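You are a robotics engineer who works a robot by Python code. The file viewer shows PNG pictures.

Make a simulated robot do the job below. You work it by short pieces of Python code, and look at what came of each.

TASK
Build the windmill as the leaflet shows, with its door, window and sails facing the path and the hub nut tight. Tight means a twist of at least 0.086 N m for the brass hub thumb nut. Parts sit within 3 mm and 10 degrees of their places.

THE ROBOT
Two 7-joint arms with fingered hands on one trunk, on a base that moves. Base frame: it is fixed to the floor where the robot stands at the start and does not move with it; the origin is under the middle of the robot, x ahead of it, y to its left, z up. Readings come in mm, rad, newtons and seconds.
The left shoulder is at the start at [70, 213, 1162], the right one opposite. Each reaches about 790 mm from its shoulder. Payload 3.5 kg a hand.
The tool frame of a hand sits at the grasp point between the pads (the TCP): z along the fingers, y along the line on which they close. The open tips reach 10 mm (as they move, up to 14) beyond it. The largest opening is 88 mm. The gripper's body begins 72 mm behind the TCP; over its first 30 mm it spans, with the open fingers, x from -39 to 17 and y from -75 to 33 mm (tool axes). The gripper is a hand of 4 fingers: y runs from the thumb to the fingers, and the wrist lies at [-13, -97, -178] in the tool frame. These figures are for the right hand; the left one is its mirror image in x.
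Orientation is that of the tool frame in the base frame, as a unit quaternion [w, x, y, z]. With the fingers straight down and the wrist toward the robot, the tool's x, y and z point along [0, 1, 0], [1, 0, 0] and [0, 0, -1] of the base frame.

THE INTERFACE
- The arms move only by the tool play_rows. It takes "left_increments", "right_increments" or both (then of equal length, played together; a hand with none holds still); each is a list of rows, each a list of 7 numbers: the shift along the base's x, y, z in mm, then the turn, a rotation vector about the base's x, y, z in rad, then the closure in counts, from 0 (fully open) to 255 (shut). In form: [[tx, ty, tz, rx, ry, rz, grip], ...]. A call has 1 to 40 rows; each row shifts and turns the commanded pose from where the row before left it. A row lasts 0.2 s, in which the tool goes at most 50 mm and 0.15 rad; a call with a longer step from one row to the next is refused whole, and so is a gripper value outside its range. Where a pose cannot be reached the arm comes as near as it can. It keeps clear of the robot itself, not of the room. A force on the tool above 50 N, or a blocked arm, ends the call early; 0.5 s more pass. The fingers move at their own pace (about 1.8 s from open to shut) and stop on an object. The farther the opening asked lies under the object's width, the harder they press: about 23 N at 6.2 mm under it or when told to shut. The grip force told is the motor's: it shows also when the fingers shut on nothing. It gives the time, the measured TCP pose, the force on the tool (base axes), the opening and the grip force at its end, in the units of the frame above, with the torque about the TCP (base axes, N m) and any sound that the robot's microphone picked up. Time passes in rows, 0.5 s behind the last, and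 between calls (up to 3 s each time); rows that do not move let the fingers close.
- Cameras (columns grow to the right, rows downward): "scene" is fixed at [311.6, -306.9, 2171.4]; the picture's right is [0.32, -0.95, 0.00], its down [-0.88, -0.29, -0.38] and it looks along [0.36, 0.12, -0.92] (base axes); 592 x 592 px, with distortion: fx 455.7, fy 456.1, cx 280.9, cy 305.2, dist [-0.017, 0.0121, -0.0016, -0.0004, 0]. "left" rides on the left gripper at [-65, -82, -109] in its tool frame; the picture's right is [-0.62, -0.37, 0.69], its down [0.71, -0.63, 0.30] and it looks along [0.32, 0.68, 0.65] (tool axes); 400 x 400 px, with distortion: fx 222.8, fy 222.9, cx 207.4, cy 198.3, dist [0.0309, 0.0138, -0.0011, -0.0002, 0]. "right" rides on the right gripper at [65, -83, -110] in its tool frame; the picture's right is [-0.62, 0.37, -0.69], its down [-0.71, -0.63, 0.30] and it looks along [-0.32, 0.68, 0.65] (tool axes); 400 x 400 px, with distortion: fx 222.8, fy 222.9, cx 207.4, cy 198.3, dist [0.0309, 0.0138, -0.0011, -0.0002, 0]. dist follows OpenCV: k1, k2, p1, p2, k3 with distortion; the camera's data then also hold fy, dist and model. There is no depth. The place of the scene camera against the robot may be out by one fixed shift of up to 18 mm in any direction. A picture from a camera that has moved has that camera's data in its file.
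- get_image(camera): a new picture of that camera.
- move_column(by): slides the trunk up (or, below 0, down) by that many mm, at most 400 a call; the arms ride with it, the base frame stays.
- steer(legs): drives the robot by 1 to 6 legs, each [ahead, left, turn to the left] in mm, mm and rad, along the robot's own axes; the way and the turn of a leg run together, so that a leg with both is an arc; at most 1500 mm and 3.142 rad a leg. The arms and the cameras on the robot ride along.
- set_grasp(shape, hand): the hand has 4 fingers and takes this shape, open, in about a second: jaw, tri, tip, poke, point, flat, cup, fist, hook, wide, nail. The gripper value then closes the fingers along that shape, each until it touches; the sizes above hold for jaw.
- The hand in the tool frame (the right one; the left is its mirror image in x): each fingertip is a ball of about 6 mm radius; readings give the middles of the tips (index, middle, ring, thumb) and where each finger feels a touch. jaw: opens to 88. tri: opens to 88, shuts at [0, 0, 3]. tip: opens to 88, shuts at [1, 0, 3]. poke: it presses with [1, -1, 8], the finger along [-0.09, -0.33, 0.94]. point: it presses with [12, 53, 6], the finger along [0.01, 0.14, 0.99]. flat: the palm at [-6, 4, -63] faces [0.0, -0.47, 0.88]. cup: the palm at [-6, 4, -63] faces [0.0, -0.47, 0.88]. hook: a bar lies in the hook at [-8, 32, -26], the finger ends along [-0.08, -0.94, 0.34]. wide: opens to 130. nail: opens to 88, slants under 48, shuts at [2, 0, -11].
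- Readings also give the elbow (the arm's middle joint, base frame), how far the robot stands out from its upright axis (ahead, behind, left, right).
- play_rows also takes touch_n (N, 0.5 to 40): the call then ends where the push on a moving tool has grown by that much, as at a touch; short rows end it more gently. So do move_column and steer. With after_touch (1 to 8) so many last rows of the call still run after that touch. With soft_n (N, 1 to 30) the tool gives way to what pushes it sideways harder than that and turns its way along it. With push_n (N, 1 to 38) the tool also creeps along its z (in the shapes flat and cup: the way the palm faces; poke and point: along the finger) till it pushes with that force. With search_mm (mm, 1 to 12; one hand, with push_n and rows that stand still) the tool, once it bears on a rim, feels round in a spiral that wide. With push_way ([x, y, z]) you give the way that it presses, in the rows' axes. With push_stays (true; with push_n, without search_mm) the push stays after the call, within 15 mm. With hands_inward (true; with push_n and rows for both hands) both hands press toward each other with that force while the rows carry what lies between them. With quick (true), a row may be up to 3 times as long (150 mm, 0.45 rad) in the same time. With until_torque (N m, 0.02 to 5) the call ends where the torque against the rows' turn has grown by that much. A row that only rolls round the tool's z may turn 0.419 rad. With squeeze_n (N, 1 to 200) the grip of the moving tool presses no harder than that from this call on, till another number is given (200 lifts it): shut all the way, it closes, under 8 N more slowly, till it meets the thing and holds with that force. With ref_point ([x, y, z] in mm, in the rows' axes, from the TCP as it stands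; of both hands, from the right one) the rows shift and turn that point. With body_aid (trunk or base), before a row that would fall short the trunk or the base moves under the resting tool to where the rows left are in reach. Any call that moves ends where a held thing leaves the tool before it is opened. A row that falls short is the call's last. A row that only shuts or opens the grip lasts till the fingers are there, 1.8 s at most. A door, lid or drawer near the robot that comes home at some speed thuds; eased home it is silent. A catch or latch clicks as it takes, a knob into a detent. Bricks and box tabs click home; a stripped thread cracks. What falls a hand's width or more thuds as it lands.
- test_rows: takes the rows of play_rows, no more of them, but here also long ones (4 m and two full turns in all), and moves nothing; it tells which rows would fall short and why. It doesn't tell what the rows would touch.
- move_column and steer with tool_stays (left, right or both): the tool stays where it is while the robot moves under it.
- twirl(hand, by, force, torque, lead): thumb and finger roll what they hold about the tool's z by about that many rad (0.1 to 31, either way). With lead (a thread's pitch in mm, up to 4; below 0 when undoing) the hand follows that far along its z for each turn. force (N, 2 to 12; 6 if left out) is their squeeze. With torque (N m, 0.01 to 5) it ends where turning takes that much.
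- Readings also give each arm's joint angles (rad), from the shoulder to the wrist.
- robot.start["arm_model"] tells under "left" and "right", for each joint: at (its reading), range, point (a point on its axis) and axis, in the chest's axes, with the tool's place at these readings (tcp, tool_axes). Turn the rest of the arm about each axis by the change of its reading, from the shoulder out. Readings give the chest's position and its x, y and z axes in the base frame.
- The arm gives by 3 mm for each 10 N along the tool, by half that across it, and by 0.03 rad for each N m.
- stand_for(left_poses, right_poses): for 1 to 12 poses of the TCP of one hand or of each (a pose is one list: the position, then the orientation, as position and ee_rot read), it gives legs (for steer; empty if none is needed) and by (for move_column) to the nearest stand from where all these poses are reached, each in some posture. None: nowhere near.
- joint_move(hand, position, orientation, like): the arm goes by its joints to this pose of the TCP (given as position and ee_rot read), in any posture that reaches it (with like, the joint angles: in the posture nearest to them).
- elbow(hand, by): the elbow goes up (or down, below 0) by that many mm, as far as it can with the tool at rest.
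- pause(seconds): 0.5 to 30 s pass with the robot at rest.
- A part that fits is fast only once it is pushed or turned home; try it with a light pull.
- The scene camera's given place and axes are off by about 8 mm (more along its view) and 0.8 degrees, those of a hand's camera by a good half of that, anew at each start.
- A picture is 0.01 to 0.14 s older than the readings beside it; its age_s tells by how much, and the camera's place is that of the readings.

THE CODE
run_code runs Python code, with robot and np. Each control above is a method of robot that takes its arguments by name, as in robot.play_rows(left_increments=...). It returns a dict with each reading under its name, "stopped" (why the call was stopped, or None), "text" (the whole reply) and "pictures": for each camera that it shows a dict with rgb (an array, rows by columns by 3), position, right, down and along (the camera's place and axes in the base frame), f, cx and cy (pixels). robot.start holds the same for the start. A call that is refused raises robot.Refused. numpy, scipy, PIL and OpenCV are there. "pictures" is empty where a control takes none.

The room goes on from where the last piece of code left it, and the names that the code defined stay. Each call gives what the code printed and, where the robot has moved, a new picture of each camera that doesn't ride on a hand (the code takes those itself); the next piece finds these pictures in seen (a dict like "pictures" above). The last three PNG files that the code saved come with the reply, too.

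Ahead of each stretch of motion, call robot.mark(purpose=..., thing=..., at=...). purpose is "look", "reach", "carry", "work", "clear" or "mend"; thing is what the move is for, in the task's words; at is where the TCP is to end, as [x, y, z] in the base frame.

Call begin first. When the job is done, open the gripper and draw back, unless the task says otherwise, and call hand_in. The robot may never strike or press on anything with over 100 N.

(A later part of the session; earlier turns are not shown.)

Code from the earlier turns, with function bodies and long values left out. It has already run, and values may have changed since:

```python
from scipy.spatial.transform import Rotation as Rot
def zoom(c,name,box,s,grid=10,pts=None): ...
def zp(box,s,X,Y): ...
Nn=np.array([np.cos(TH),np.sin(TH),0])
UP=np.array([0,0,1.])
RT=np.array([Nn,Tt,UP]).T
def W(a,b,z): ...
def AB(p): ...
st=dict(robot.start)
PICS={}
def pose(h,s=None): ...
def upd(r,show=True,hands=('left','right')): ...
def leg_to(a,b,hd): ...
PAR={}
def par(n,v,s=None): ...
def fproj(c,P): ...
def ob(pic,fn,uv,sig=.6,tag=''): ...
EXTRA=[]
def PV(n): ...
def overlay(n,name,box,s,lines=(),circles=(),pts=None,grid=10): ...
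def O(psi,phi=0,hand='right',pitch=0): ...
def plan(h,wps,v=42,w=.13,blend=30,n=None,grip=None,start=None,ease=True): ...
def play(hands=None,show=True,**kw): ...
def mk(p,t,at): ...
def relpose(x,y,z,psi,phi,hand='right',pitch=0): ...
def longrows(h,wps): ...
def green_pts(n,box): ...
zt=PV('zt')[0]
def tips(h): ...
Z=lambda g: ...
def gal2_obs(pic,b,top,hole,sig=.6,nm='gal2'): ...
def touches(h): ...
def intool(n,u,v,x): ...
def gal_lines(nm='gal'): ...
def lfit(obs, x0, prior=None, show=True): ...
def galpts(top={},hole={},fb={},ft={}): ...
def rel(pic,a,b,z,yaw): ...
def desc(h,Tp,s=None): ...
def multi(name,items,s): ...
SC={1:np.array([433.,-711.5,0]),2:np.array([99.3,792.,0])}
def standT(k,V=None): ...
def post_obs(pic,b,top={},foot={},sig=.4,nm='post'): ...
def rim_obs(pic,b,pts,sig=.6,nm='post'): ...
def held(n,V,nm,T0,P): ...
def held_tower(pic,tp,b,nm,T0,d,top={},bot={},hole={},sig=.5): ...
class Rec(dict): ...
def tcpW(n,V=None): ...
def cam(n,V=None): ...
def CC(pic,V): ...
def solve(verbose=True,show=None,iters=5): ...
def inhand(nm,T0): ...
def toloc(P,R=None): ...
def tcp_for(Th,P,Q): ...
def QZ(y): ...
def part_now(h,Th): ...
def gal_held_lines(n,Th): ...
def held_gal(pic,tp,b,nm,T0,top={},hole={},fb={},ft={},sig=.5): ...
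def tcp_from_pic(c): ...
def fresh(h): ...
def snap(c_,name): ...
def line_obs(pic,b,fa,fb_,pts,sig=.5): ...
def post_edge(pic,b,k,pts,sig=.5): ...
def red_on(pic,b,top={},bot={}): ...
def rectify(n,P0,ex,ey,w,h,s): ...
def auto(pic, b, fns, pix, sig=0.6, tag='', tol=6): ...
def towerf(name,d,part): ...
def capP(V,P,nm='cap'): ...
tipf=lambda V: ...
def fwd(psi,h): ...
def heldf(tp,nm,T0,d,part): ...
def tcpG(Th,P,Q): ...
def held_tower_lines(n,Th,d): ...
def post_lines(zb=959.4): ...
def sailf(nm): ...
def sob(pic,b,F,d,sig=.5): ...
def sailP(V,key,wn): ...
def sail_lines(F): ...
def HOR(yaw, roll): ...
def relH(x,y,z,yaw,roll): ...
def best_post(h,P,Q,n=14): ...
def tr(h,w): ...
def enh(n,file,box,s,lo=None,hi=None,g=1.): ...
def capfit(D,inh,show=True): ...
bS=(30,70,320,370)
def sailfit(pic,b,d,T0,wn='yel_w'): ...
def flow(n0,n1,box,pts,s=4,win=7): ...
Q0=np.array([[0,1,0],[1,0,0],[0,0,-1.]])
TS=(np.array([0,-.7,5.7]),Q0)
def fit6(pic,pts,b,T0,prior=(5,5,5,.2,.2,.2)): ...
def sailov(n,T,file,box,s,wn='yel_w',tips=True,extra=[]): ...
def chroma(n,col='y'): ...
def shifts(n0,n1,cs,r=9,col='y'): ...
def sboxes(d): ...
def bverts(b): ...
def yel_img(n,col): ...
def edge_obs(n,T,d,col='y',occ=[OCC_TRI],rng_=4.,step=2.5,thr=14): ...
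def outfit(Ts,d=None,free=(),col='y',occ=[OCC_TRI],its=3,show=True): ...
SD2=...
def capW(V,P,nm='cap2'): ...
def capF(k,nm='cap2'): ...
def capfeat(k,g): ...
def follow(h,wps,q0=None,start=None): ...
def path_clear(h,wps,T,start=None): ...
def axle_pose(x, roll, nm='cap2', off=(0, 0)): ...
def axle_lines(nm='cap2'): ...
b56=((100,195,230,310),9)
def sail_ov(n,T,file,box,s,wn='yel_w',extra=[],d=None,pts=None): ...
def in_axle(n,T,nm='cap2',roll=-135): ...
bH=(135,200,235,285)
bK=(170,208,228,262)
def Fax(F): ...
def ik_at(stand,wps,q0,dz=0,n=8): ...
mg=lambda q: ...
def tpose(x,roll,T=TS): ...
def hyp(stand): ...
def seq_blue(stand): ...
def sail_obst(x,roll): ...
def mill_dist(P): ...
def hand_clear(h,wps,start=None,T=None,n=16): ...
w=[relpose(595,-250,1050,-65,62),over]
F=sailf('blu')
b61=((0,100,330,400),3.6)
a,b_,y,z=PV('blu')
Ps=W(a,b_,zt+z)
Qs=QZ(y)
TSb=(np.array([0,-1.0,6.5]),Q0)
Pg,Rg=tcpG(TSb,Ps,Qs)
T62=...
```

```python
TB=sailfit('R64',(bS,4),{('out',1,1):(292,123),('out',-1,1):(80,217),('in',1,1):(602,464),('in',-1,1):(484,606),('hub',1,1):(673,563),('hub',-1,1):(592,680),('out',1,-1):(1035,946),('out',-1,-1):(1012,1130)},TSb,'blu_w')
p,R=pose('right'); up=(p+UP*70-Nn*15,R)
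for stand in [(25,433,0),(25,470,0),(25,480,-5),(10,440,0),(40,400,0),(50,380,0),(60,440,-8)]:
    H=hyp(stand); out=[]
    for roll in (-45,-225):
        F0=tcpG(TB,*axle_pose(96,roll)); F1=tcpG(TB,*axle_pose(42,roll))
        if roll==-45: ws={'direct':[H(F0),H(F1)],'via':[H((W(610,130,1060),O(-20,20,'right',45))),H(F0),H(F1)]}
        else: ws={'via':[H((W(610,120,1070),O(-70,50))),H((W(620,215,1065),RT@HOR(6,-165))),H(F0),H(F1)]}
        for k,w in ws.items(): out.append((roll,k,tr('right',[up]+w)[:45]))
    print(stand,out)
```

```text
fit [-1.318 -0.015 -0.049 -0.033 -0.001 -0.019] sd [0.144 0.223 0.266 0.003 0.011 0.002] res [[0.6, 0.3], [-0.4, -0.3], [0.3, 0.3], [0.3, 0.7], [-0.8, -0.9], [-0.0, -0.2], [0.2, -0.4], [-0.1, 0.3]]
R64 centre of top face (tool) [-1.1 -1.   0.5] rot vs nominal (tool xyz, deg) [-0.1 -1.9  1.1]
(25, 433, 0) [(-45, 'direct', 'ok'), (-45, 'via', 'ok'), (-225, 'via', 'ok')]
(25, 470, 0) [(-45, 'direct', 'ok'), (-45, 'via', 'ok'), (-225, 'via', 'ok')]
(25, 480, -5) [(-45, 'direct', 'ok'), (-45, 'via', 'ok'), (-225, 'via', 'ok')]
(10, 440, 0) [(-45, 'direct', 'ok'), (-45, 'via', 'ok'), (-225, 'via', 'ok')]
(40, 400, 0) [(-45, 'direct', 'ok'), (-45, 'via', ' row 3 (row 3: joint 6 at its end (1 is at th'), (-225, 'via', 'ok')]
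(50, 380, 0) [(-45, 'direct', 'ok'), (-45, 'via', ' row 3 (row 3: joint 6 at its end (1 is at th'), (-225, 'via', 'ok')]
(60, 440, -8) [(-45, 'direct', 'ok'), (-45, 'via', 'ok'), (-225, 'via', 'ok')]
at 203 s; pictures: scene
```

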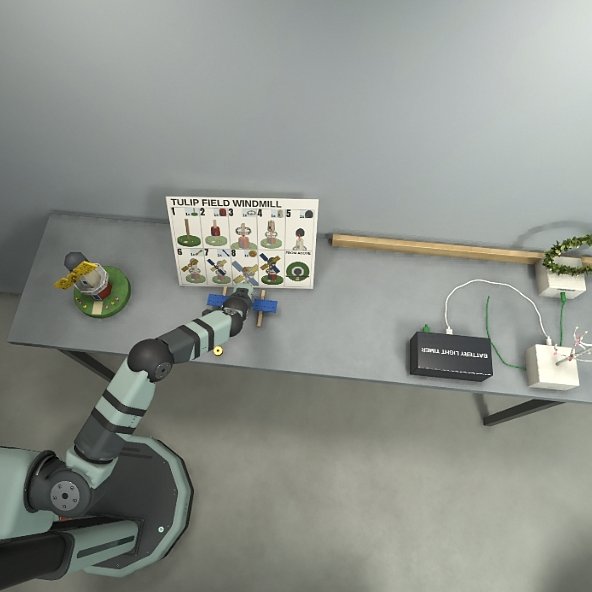

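```python
stand=(12,462,0); H=hyp(stand)
F0=tcpG(TB,*axle_pose(96,-45)); F1=tcpG(TB,*axle_pose(42,-45))
print(tr('right',[up,H(F0),H(F1)]))
for psi in (-20,-45,-65):
    nutp=(W(592,-131,866),O(psi)); nutu=(W(592,-131,930),O(psi))
    N0=tcpG(TS,*axle_pose(90,-140)); N1=tcpG(TS,*axle_pose(48,-140))
    print(psi,tr('right',[up,H(F0),H(nutu),H(nutp),H(nutu),H(N0),H(N1)]))
qs,ok=ik_at(stand,[(W(630,-5,975),O(0)),F0,F1],st['right_joint angles']); print(ok,[q.round(2) for q in qs])
```

```text
ok
-20 ok
-45 ok
-65 ok
True [array([ 2.1,  0.4, -0.6,  1.1, -0.6, -0.3, -0.1]), array([ 1.9,  0.1,  0.1,  1.7, -0.6,  2. ,  0.1]), array([ 1.8,  0.2,  0.2,  1.5, -0.6,  1.8, -0.1])]
at 203 s; pictures: scene
```

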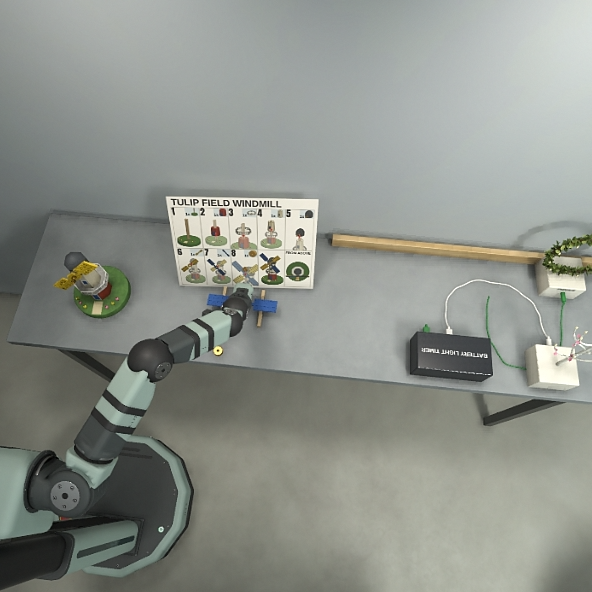

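```python
mk('carry','blue sail',W(616,6,976))
play(right=plan('right',[up],v=35))
upd(robot.steer(legs=[leg_to(*stand)]))
STAND=9; par('s9',[0,0,0],[1.5,1.5,.1]); SC[9]=np.array(st['robot x, y, heading'][:2]+[0.])
snap('right','R65'); zoom(PICS['R65'],'a.png',(0,0,400,400),2.5)
F0=tcp_for(TB,*axle_pose(96,-45))
for nm_,w in {'direct':[F0],'via':[(W(600,120,1030),Rot.from_rotvec(.55*Rot.from_matrix(F0[1]@pose('right')[1].T).as_rotvec()).as_matrix()@pose('right')[1]),F0]}.items():
    print(nm_,tr('right',w),hand_clear('right',w,T=TB),len(plan('right',w)))
```

```text
t 204.5 stopped: None | robot [55.6, 291.4, 0.227] [119.7 271.4] chest z 1163.6
  right AB [ 723.5 -184.2  974.5] F [-0.3  1.  -0.7] T [0.0, 0.0, 0.0] w 24.0 gf 8.4 q [2.187, 0.335, -0.602, 1.237, -0.627, -0.239, -0.138]
   right_touch [[7.3, 13.6, 3.0], [-6.9, 13.1, 2.5], None, [-0.2, -15.4, 2.3]]
  >> ['right_touch: [[7.3, 13.6, 3.0], [-6.9, 13.1, 2.5], -, [-0.2, -15.4, 2.3]]', "right joints allow a turn about the tool's z of: [1.92, -0.524]"]
t 206.7 stopped: None | robot [-93.2, 448.4, 0.227] [ 10.1 457.9] chest z 1164.1
  left AB [ 498.   692.2 1150.2] F [ 0.4  0.  -0.6] T [0.02, 0.01, 0.01] w 67.7 gf 0.0 q [2.848, 0.422, 0.644, 1.963, 1.072, -0.297, 0.087]
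  right AB [615.7   4.8 975.5] F [ 0.2 -0.  -0.9] T [-0.01, 0.03, 0.01] w 24.0 gf 8.2 q [2.187, 0.335, -0.604, 1.236, -0.627, -0.243, -0.138]
   right_touch [[6.8, 12.6, 2.5], [-6.7, 13.4, 3.0], None, [-0.7, -14.6, 1.9]]
direct ok [106, 109, 107, 96, 87, 70, 56, 46, 36, 34, 36, 38, 39, 39, 36, 30] 15
via ok [106, 110, 113, 109, 100, 87, 78, 72, 69, 64, 59, 57, 54, 49, 41, 30] 15
at 207 s; pictures: scene, a.png
```

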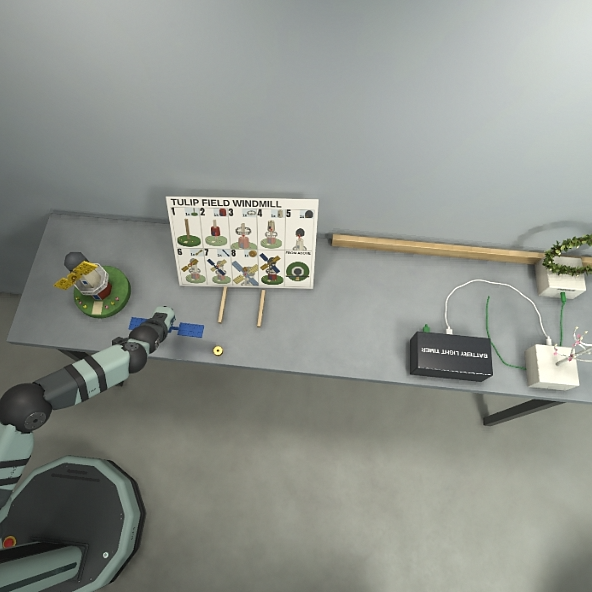

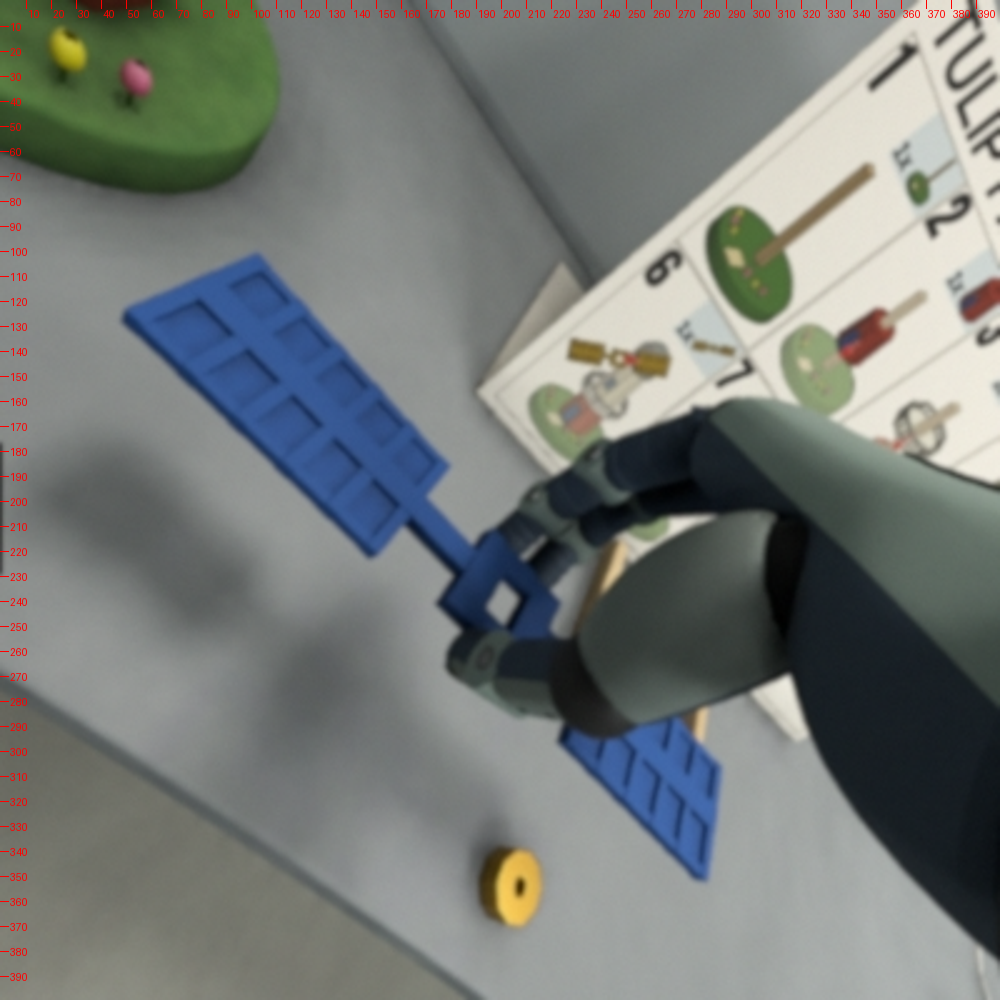

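```python
mk('carry','blue sail',F0[0])
play(right=plan('right',w,w=.12))
snap('right','R66'); zoom(PICS['R66'],'a.png',(0,0,400,400),2.5)
overlay('R66','b.png',(100,195,230,310),9,lines=axle_lines()); enh('R66','c.png',(100,195,230,310),9,10,170,.8)
```

```text
t 211.1 stopped: None | robot [-93.2, 448.3, 0.226] [ 10.  457.8] chest z 1164.2
  right AB [ 640.2  253.6 1064. ] F [-0.7 -0.4  0.1] T [0.0, -0.02, -0.03] w 23.0 gf 8.2 q [0.752, 0.483, 1.895, 1.573, -1.468, 0.374, -2.047]
   right_touch [[7.4, 13.5, 3.2], [-7.7, 11.3, 2.1], None, [1.5, -15.7, 1.4]]
  >> ['right_touch: [[7.4, 13.5, 3.2], [-7.7, 11.3, 2.1], -, [1.5, -15.7, 1.4]]', "right joints allow a turn about the tool's z of: [1.222, -2.094]"]
at 211 s; pictures: scene, a.png, b.png, c.png
```

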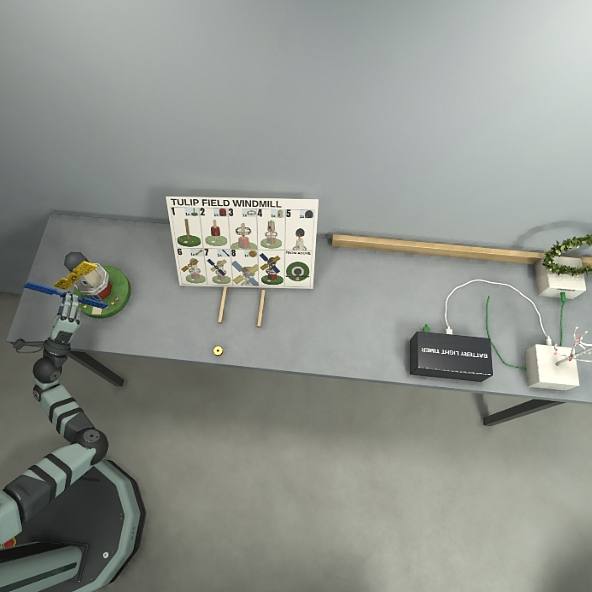

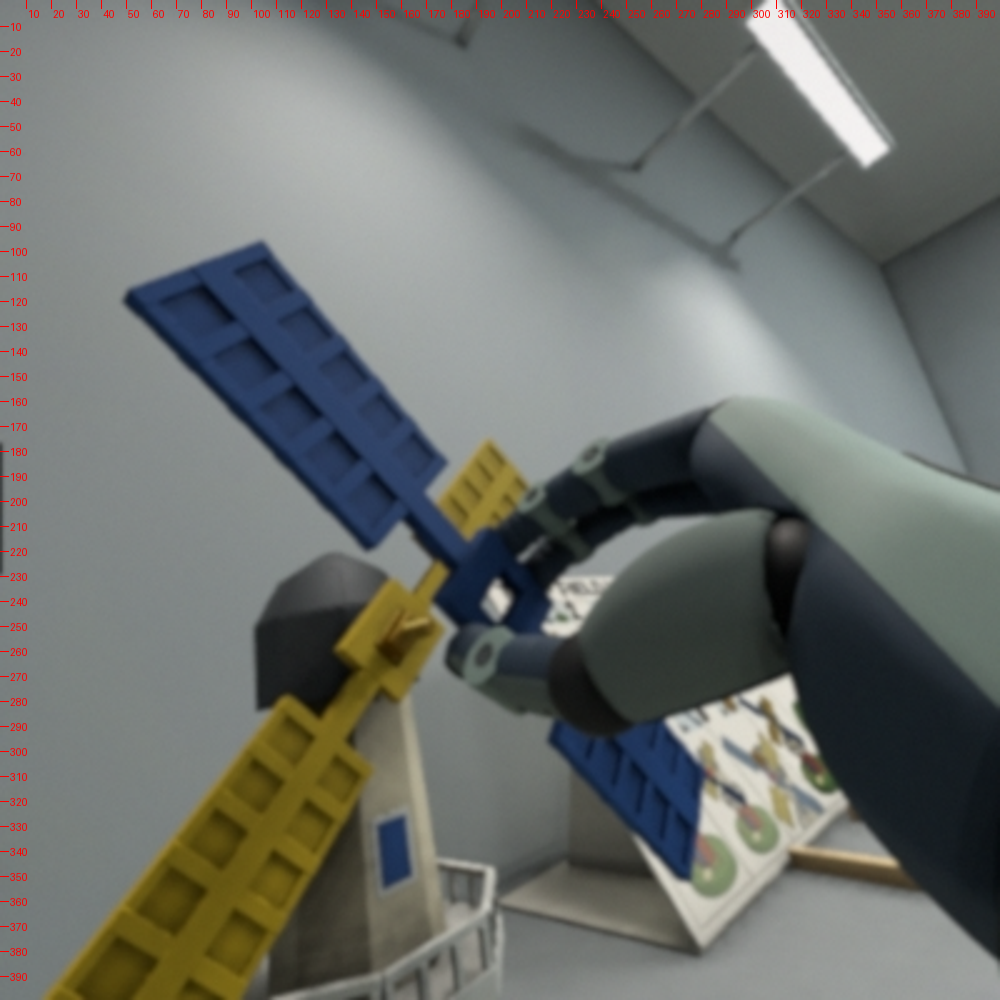

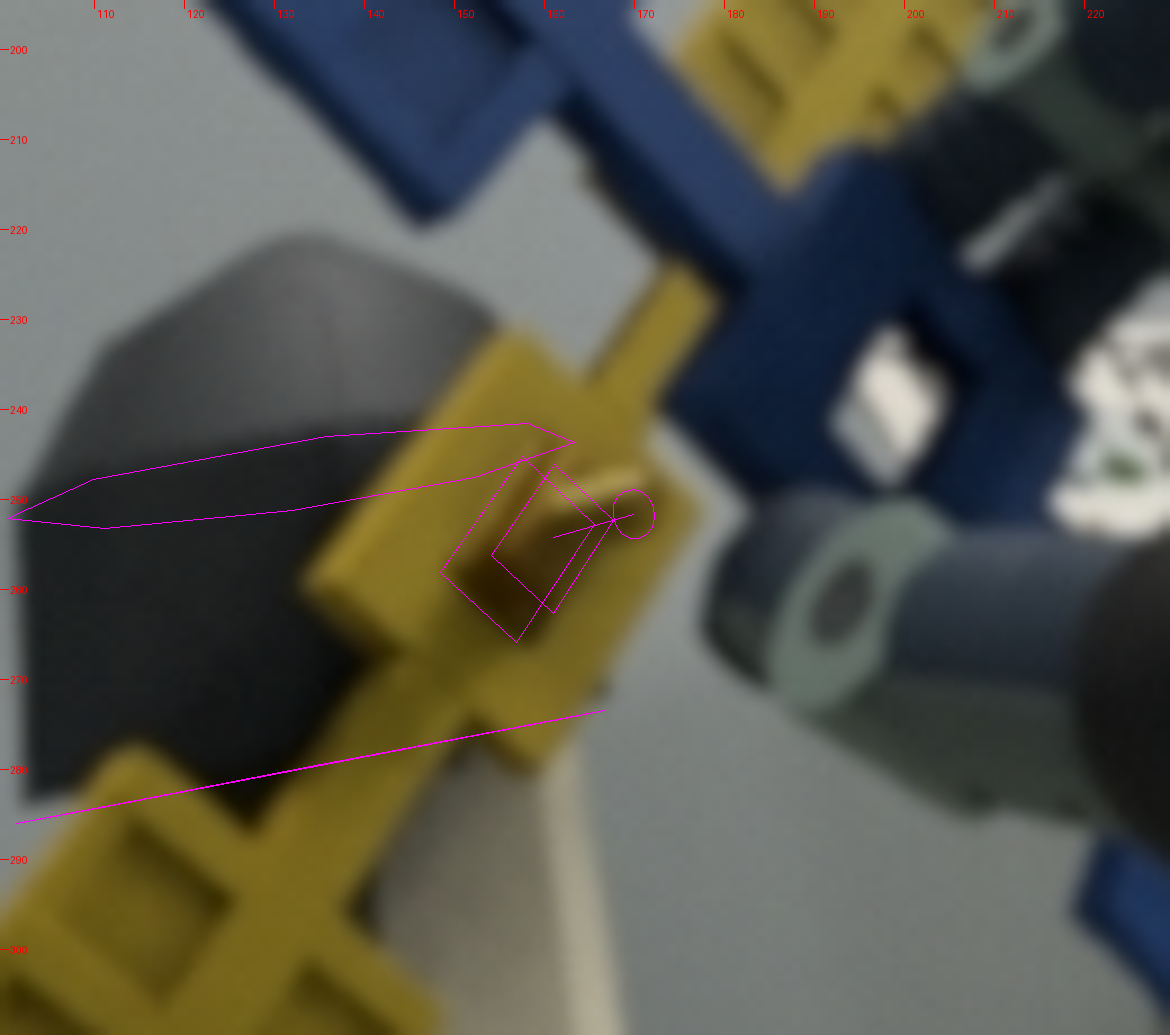

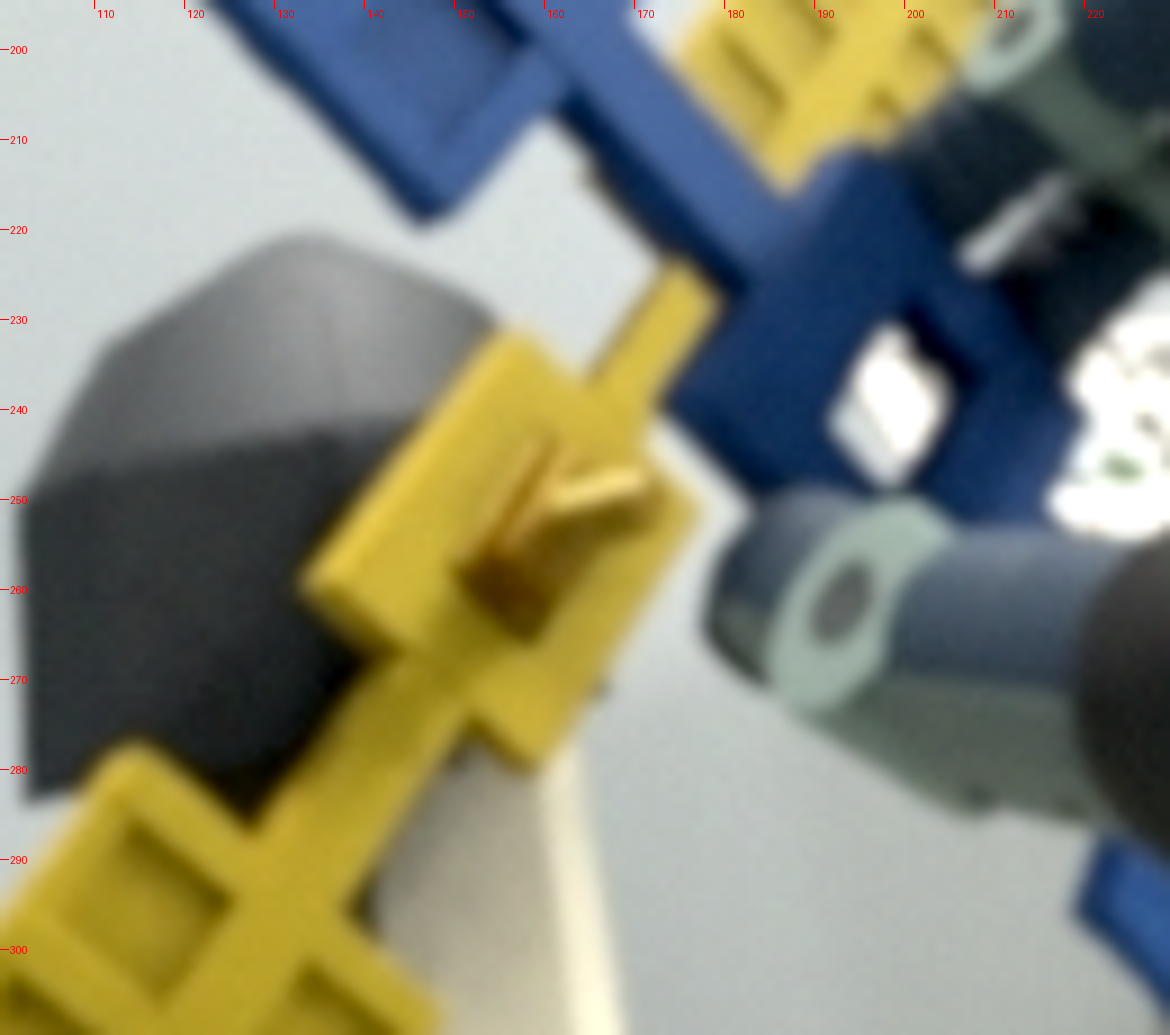

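```python
par('cap3',PV('cap2'),[1.,1.,.6,1.5]); 
EXTRA.append(lambda V:(V['cap3']-V['cap2'])/np.array([.7,.5,.2,.8]))
PAR['cap3']['s']=np.array([5,5,5,5.])
CF3={k:capF(k,'cap3') for k in ['top%d'%i for i in range(8)]+['bot%d'%i for i in range(8)]}
V={n:PAR[n]['v'] for n in PAR}; c=cam('R66')
for k in CF3: print(k,((fproj(c,CF3[k](V))-b56[0][:2]+.5)*9).round(0),end='; ')
print()
enh('R66','a.png',(140,232,185,275),24,20,150,.9); enh('R60','b.png',(140,228,190,271),24,20,170,.8); zoom(PICS['R66'],'c.png',bS,4)
F1=tcp_for(TB,*axle_pose(42,-45)); print(tr('right',[F1]))
```

```text
top0 [104. 529.]; top1 [  8. 519.]; top2 [ 94. 479.]; top3 [326. 437.]; top4 [528. 423.]; top5 [574. 442.]; top6 [474. 477.]; top7 [292. 511.]; bot0 [116. 804.]; bot1 [ 16. 824.]; bot2 [107. 806.]; bot3 [351. 759.]; bot4 [560. 719.]; bot5 [605. 711.]; bot6 [499. 731.]; bot7 [310. 767.]; 
ok
at 211 s; pictures: scene, a.png, b.png, c.png
```

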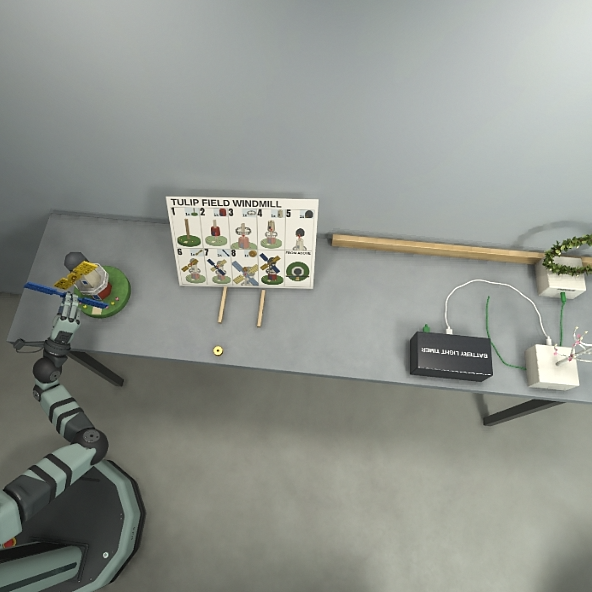

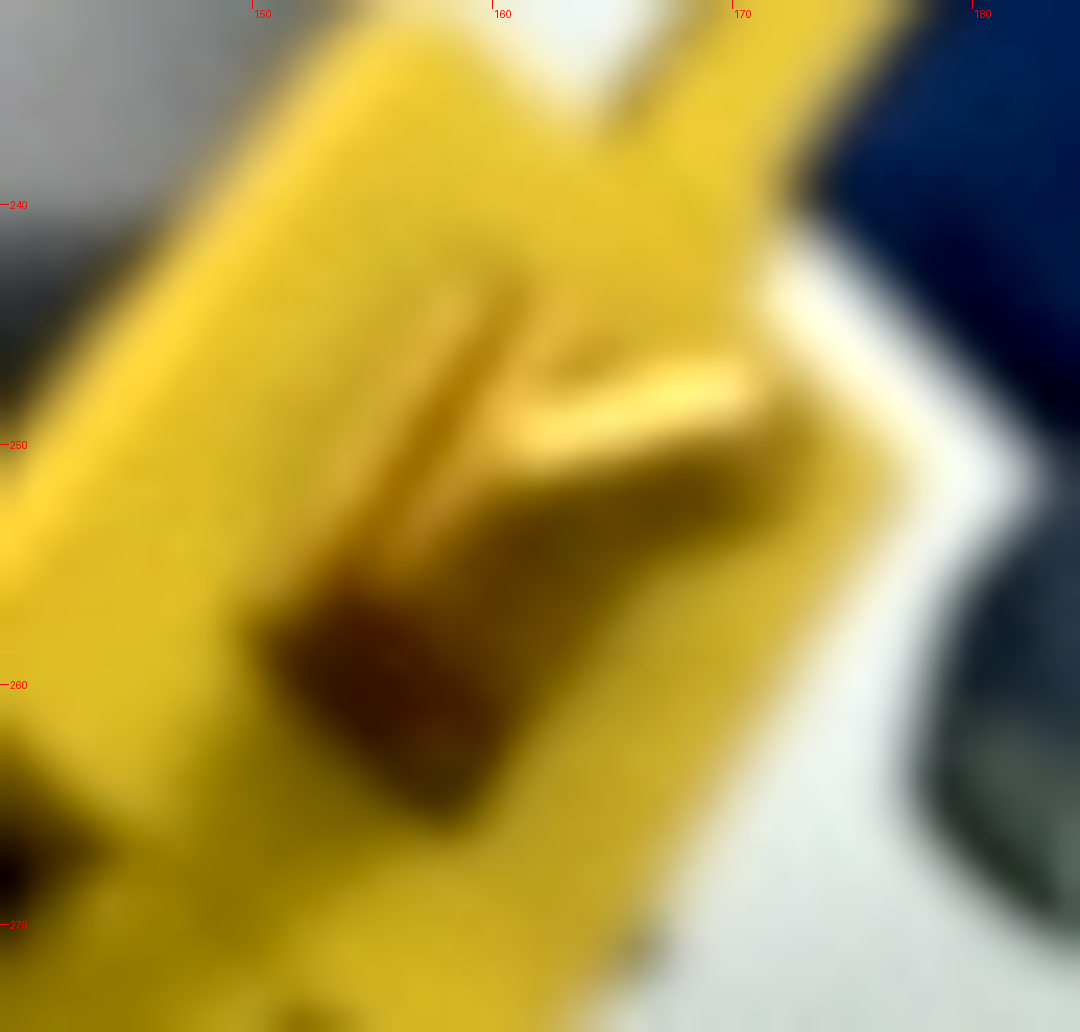

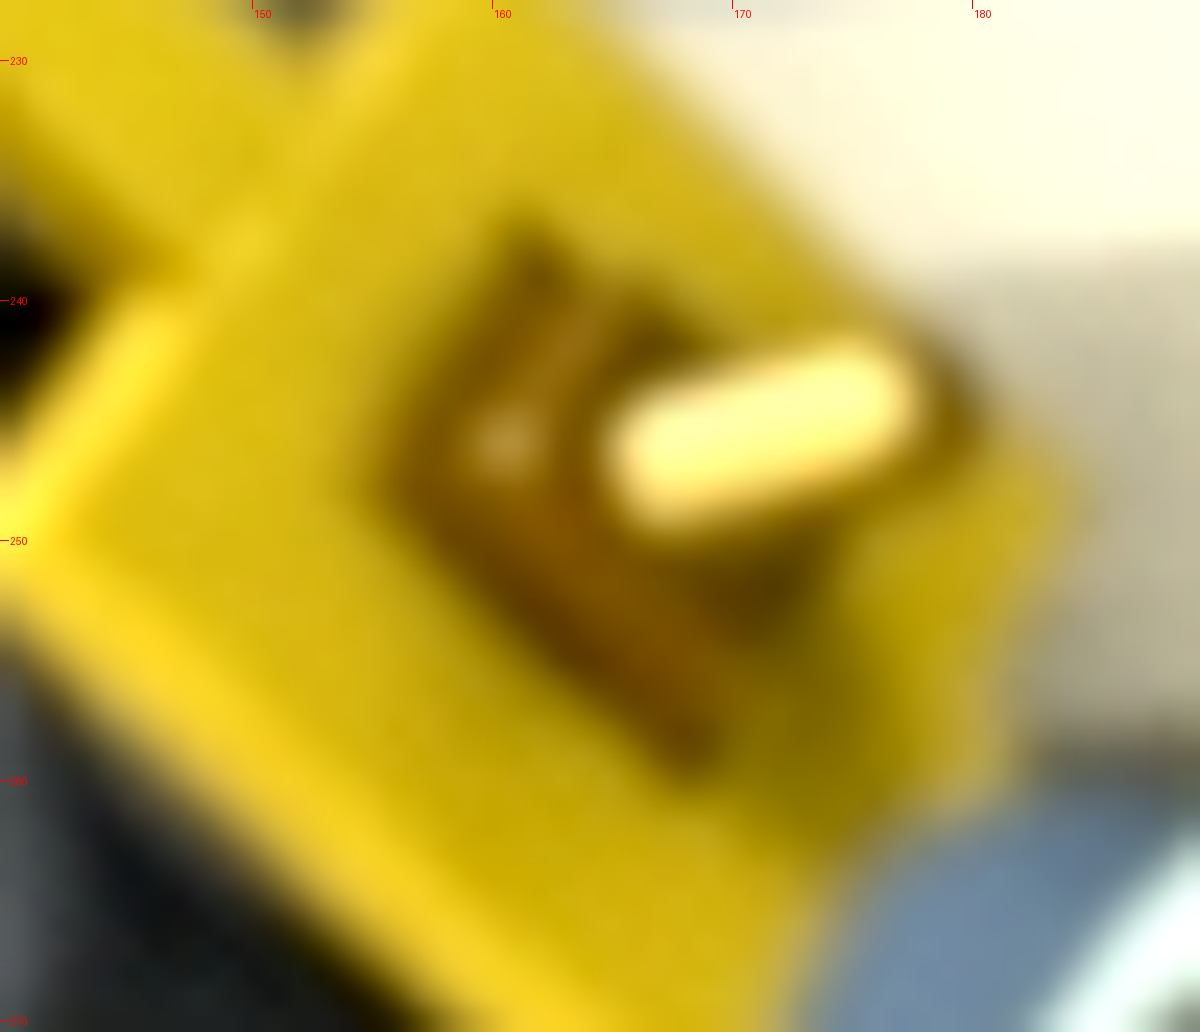

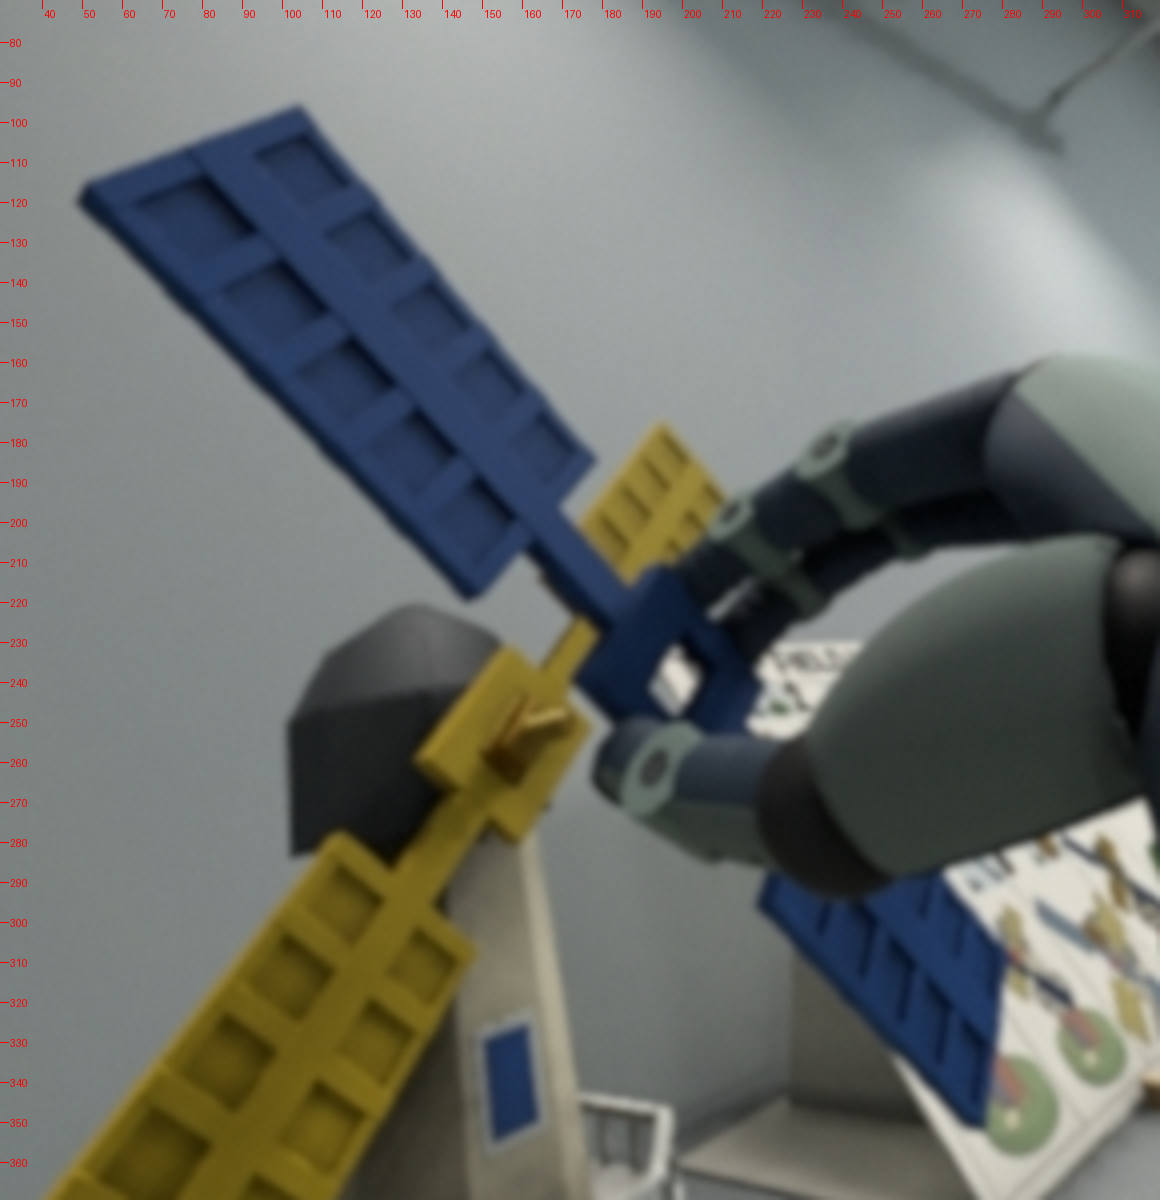

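```python
for k,uv in dict(top1=(18,503),top2=(95,468),top3=(325,428),bot1=(25,802),bot5=(607,692)).items(): ob('R66',CF3[k],zp(*b56,*uv),.6,'cap3'+k)
ob('R66',capF('tip','cap3'),zp((140,232,185,275),24,757,455),.4,'cap3tip')
ob('R66',capF('k2pp','cap3'),zp((140,232,185,275),24,565,290),.8,'cap3k'); ob('R66',capF('k2mp','cap3'),zp((140,232,185,275),24,395,580),.6,'cap3k')
ob('R60',capF('tip','cap3'),zp((140,228,190,271),24,935,405),.4,'cap3tip'); ob('R60',capF('k2pp','cap3'),zp((140,228,190,271),24,505,445),.6,'cap3k')
for k,uv in dict(top1=(172,879),top2=(287,870),bot2=(568,797)).items(): ob('R60',CF3[k],zp(*b56,*uv),.7,'cap3'+k)
solve(show=['post','cap2','cap3','cg','s9','p_R66','p_R60','c_right'])
d66={('out',1,1):(302,103),('out',-1,1):(86,188),('in',1,1):(597,460),('in',-1,1):(478,592),('hub',1,1):(668,562),('hub',-1,1):(587,674),('out',1,-1):(1010,955),('out',-1,-1):(987,1130)}
TB66=sailfit('R66',(bS,4),d66,TSb,'blu_w'); print(in_axle('R66',TB66,'cap3',-45))
SD6=dict(SD2,t=6.,hw=28.,hl=32.,bt=5.2,bw=36.4)
sail_ov('R66',TB66,'a.png',bH,12,wn='blu_w',extra=axle_lines('cap3')[2:],d=SD6); enh('R66','b.png',bK,20,0,110,.6)
```

```text
post [742.1 258.4   4.4] sd [0.6 0.6 0.4]
cap2 [ 742.4  258.8 1045.9    3.8] sd [0.7 0.8 0.5 0.2]
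cap3 [ 742.2  258.7 1046.     4.5] sd [0.9 0.8 0.5 0.3]
cg [30.  60.8 15.8 41.6 10.2 14.  47.6  8.1 11.5 54.7] sd [0.2 0.2 0.2 0.2 0.2 0.6 0.2 0.2 0.5 0.2]
s9 [-0.3  0.2  0. ] sd [1.2 1.2 0.1]
p_R66 [-0.    0.06  0.01] [-0.1  0.  -0.5] sd [0.11 0.11 0.11] [0.7 0.7 0.5]
p_R60 [-0.01  0.01 -0.02] [ 0.2  0.1 -0.1] sd [0.11 0.11 0.11] [0.6 0.6 0.5]
c_right [ 0.09 -0.19 -0.4 ] [-2.4  1.8 -2. ] sd [0.08 0.08 0.08] [0.5 0.5 0.6]
rms 0.62 worst [('L9', 'gal3 top1', [-0.2, 1.6]), ('R15', 'post top0', [-0.8, -0.9]), ('L9', 'gal3 top4', [-1.2, -0.7]), ('L21', 'post top2', [0.7, -0.6]), ('L9', 'gal3 top5', [0.9, 0.6])]
fit [ 0.112 -0.383  0.903  0.001  0.019 -0.037] sd [0.143 0.225 0.264 0.003 0.011 0.003] res [[0.2, 0.8], [-0.3, -0.5], [0.8, -0.0], [0.9, 1.4], [-1.1, -1.5], [-0.4, -0.5], [0.3, -1.2], [-0.5, 1.1]]
R66 centre of top face (tool) [ 0.1 -1.3  1.4] rot vs nominal (tool xyz, deg) [1.1 0.1 2.1]
('back face x 94.9 left 3.2 up 1.2', array([ 1.1, -0.5,  1.2]))
at 211 s; pictures: a.png, b.png
```

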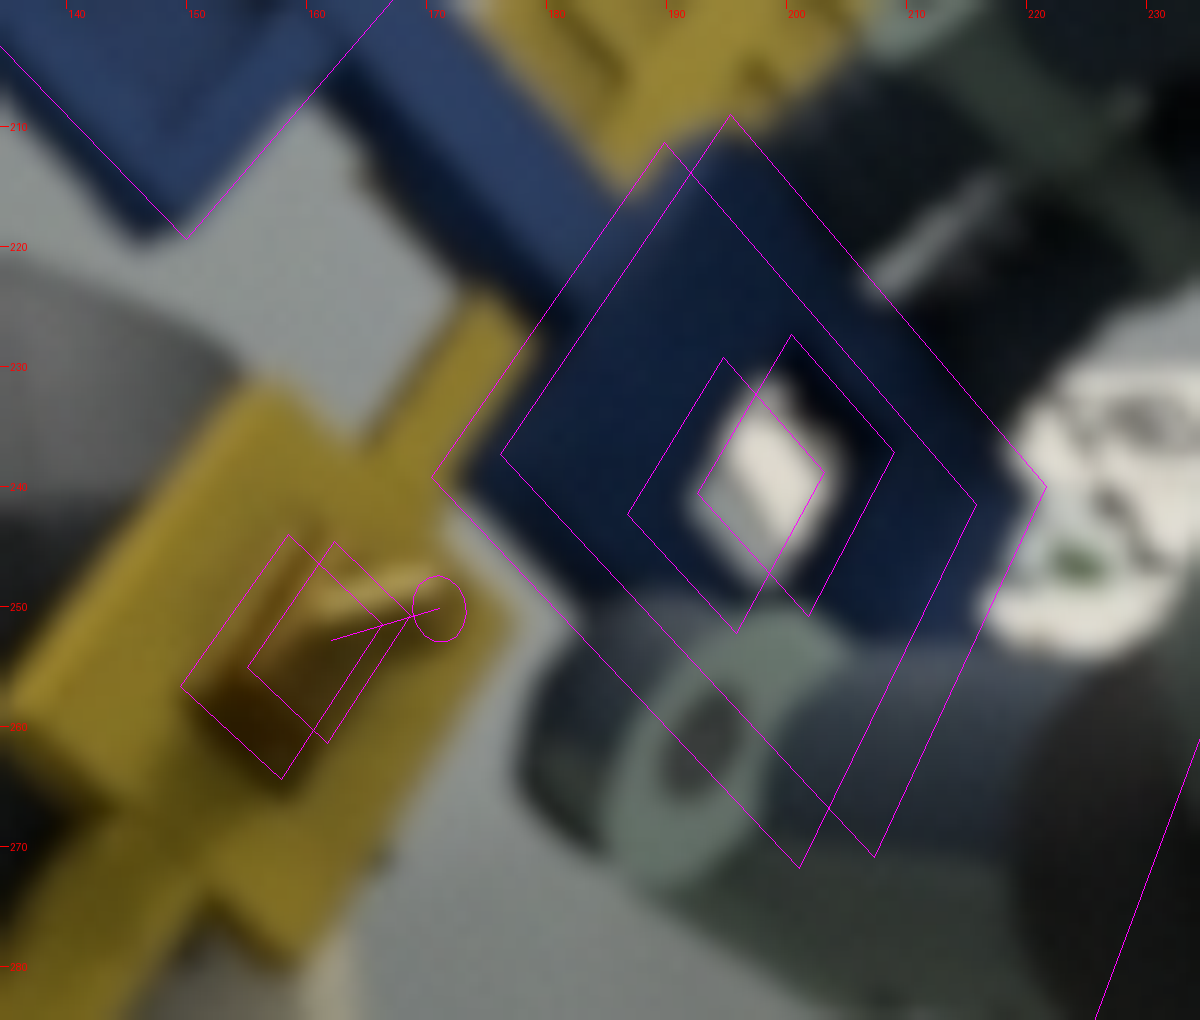

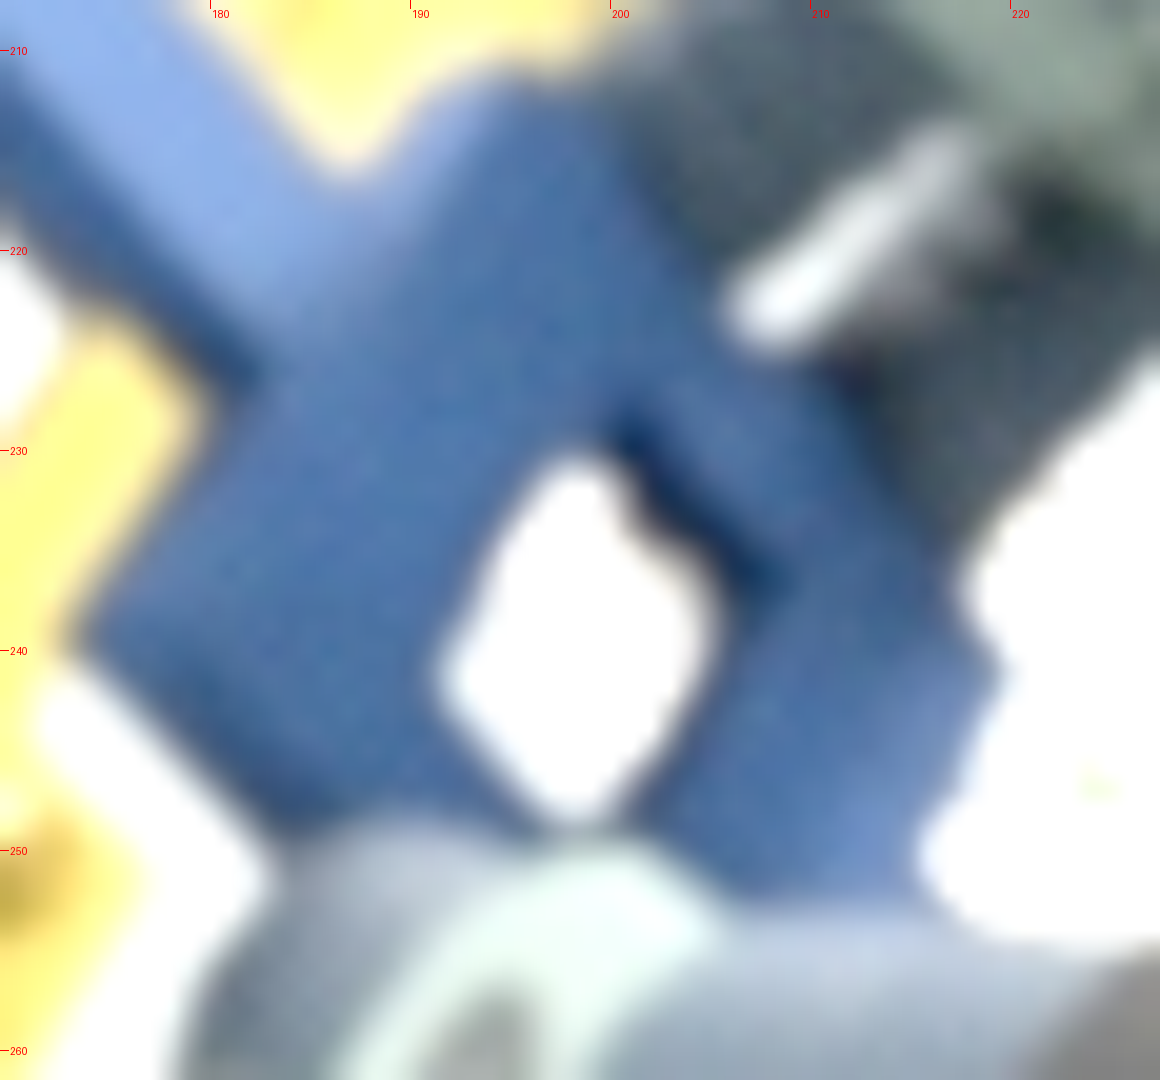

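```python
TB=TB66
w=[tcpG(TB,*axle_pose(76,-45,'cap3')),tcpG(TB,*axle_pose(53,-45,'cap3'))]
rows=plan('right',w,v=5,blend=5,start=tcpW('R66'),ease=False); print(len(rows),robot.test_rows(right_increments=rows)['text'][:100])
mk('carry','blue sail',toloc(w[-1][0]))
play(right=rows,touch_n=3)
snap('right','R67'); print(in_axle('R67',TB,'cap3',-45))
sail_ov('R67',TB,'a.png',bH,12,wn='blu_w',extra=axle_lines('cap3')[2:],d=SD6); enh('R67','b.png',bK,20,0,150,.6); zoom(PICS['R67'],'c.png',bS,4)
```

```text
9 every row is in reach
right fingertips at the last pose, as now bent (base frame): [[613.0, 393.0, 1
t 213.9 stopped: None | robot [-93.2, 448.4, 0.227] [ 10.1 457.9] chest z 1164.1
  right AB [ 683.1  252.1 1060.9] F [ 0.4 -0.1  0.4] T [-0.01, -0.03, -0.01] w 22.6 gf 8.4 q [0.712, 0.361, 2.121, 1.386, -1.251, 0.251, -2.007]
   right_touch [[6.6, 12.7, 3.1], [-7.9, 11.9, 3.4], None, [-0.3, -16.5, 2.2]]
  >> ['right_touch: [[6.6, 12.7, 3.1], [-7.9, 11.9, 3.4], -, [-0.3, -16.5, 2.2]]', "right joints allow a turn about the tool's z of: [1.92, -3.84]"]
('back face x 52.3 left -1.6 up -1.0', array([-0.2, -0.1,  0. ]))
at 214 s; pictures: scene, a.png, b.png, c.png
```

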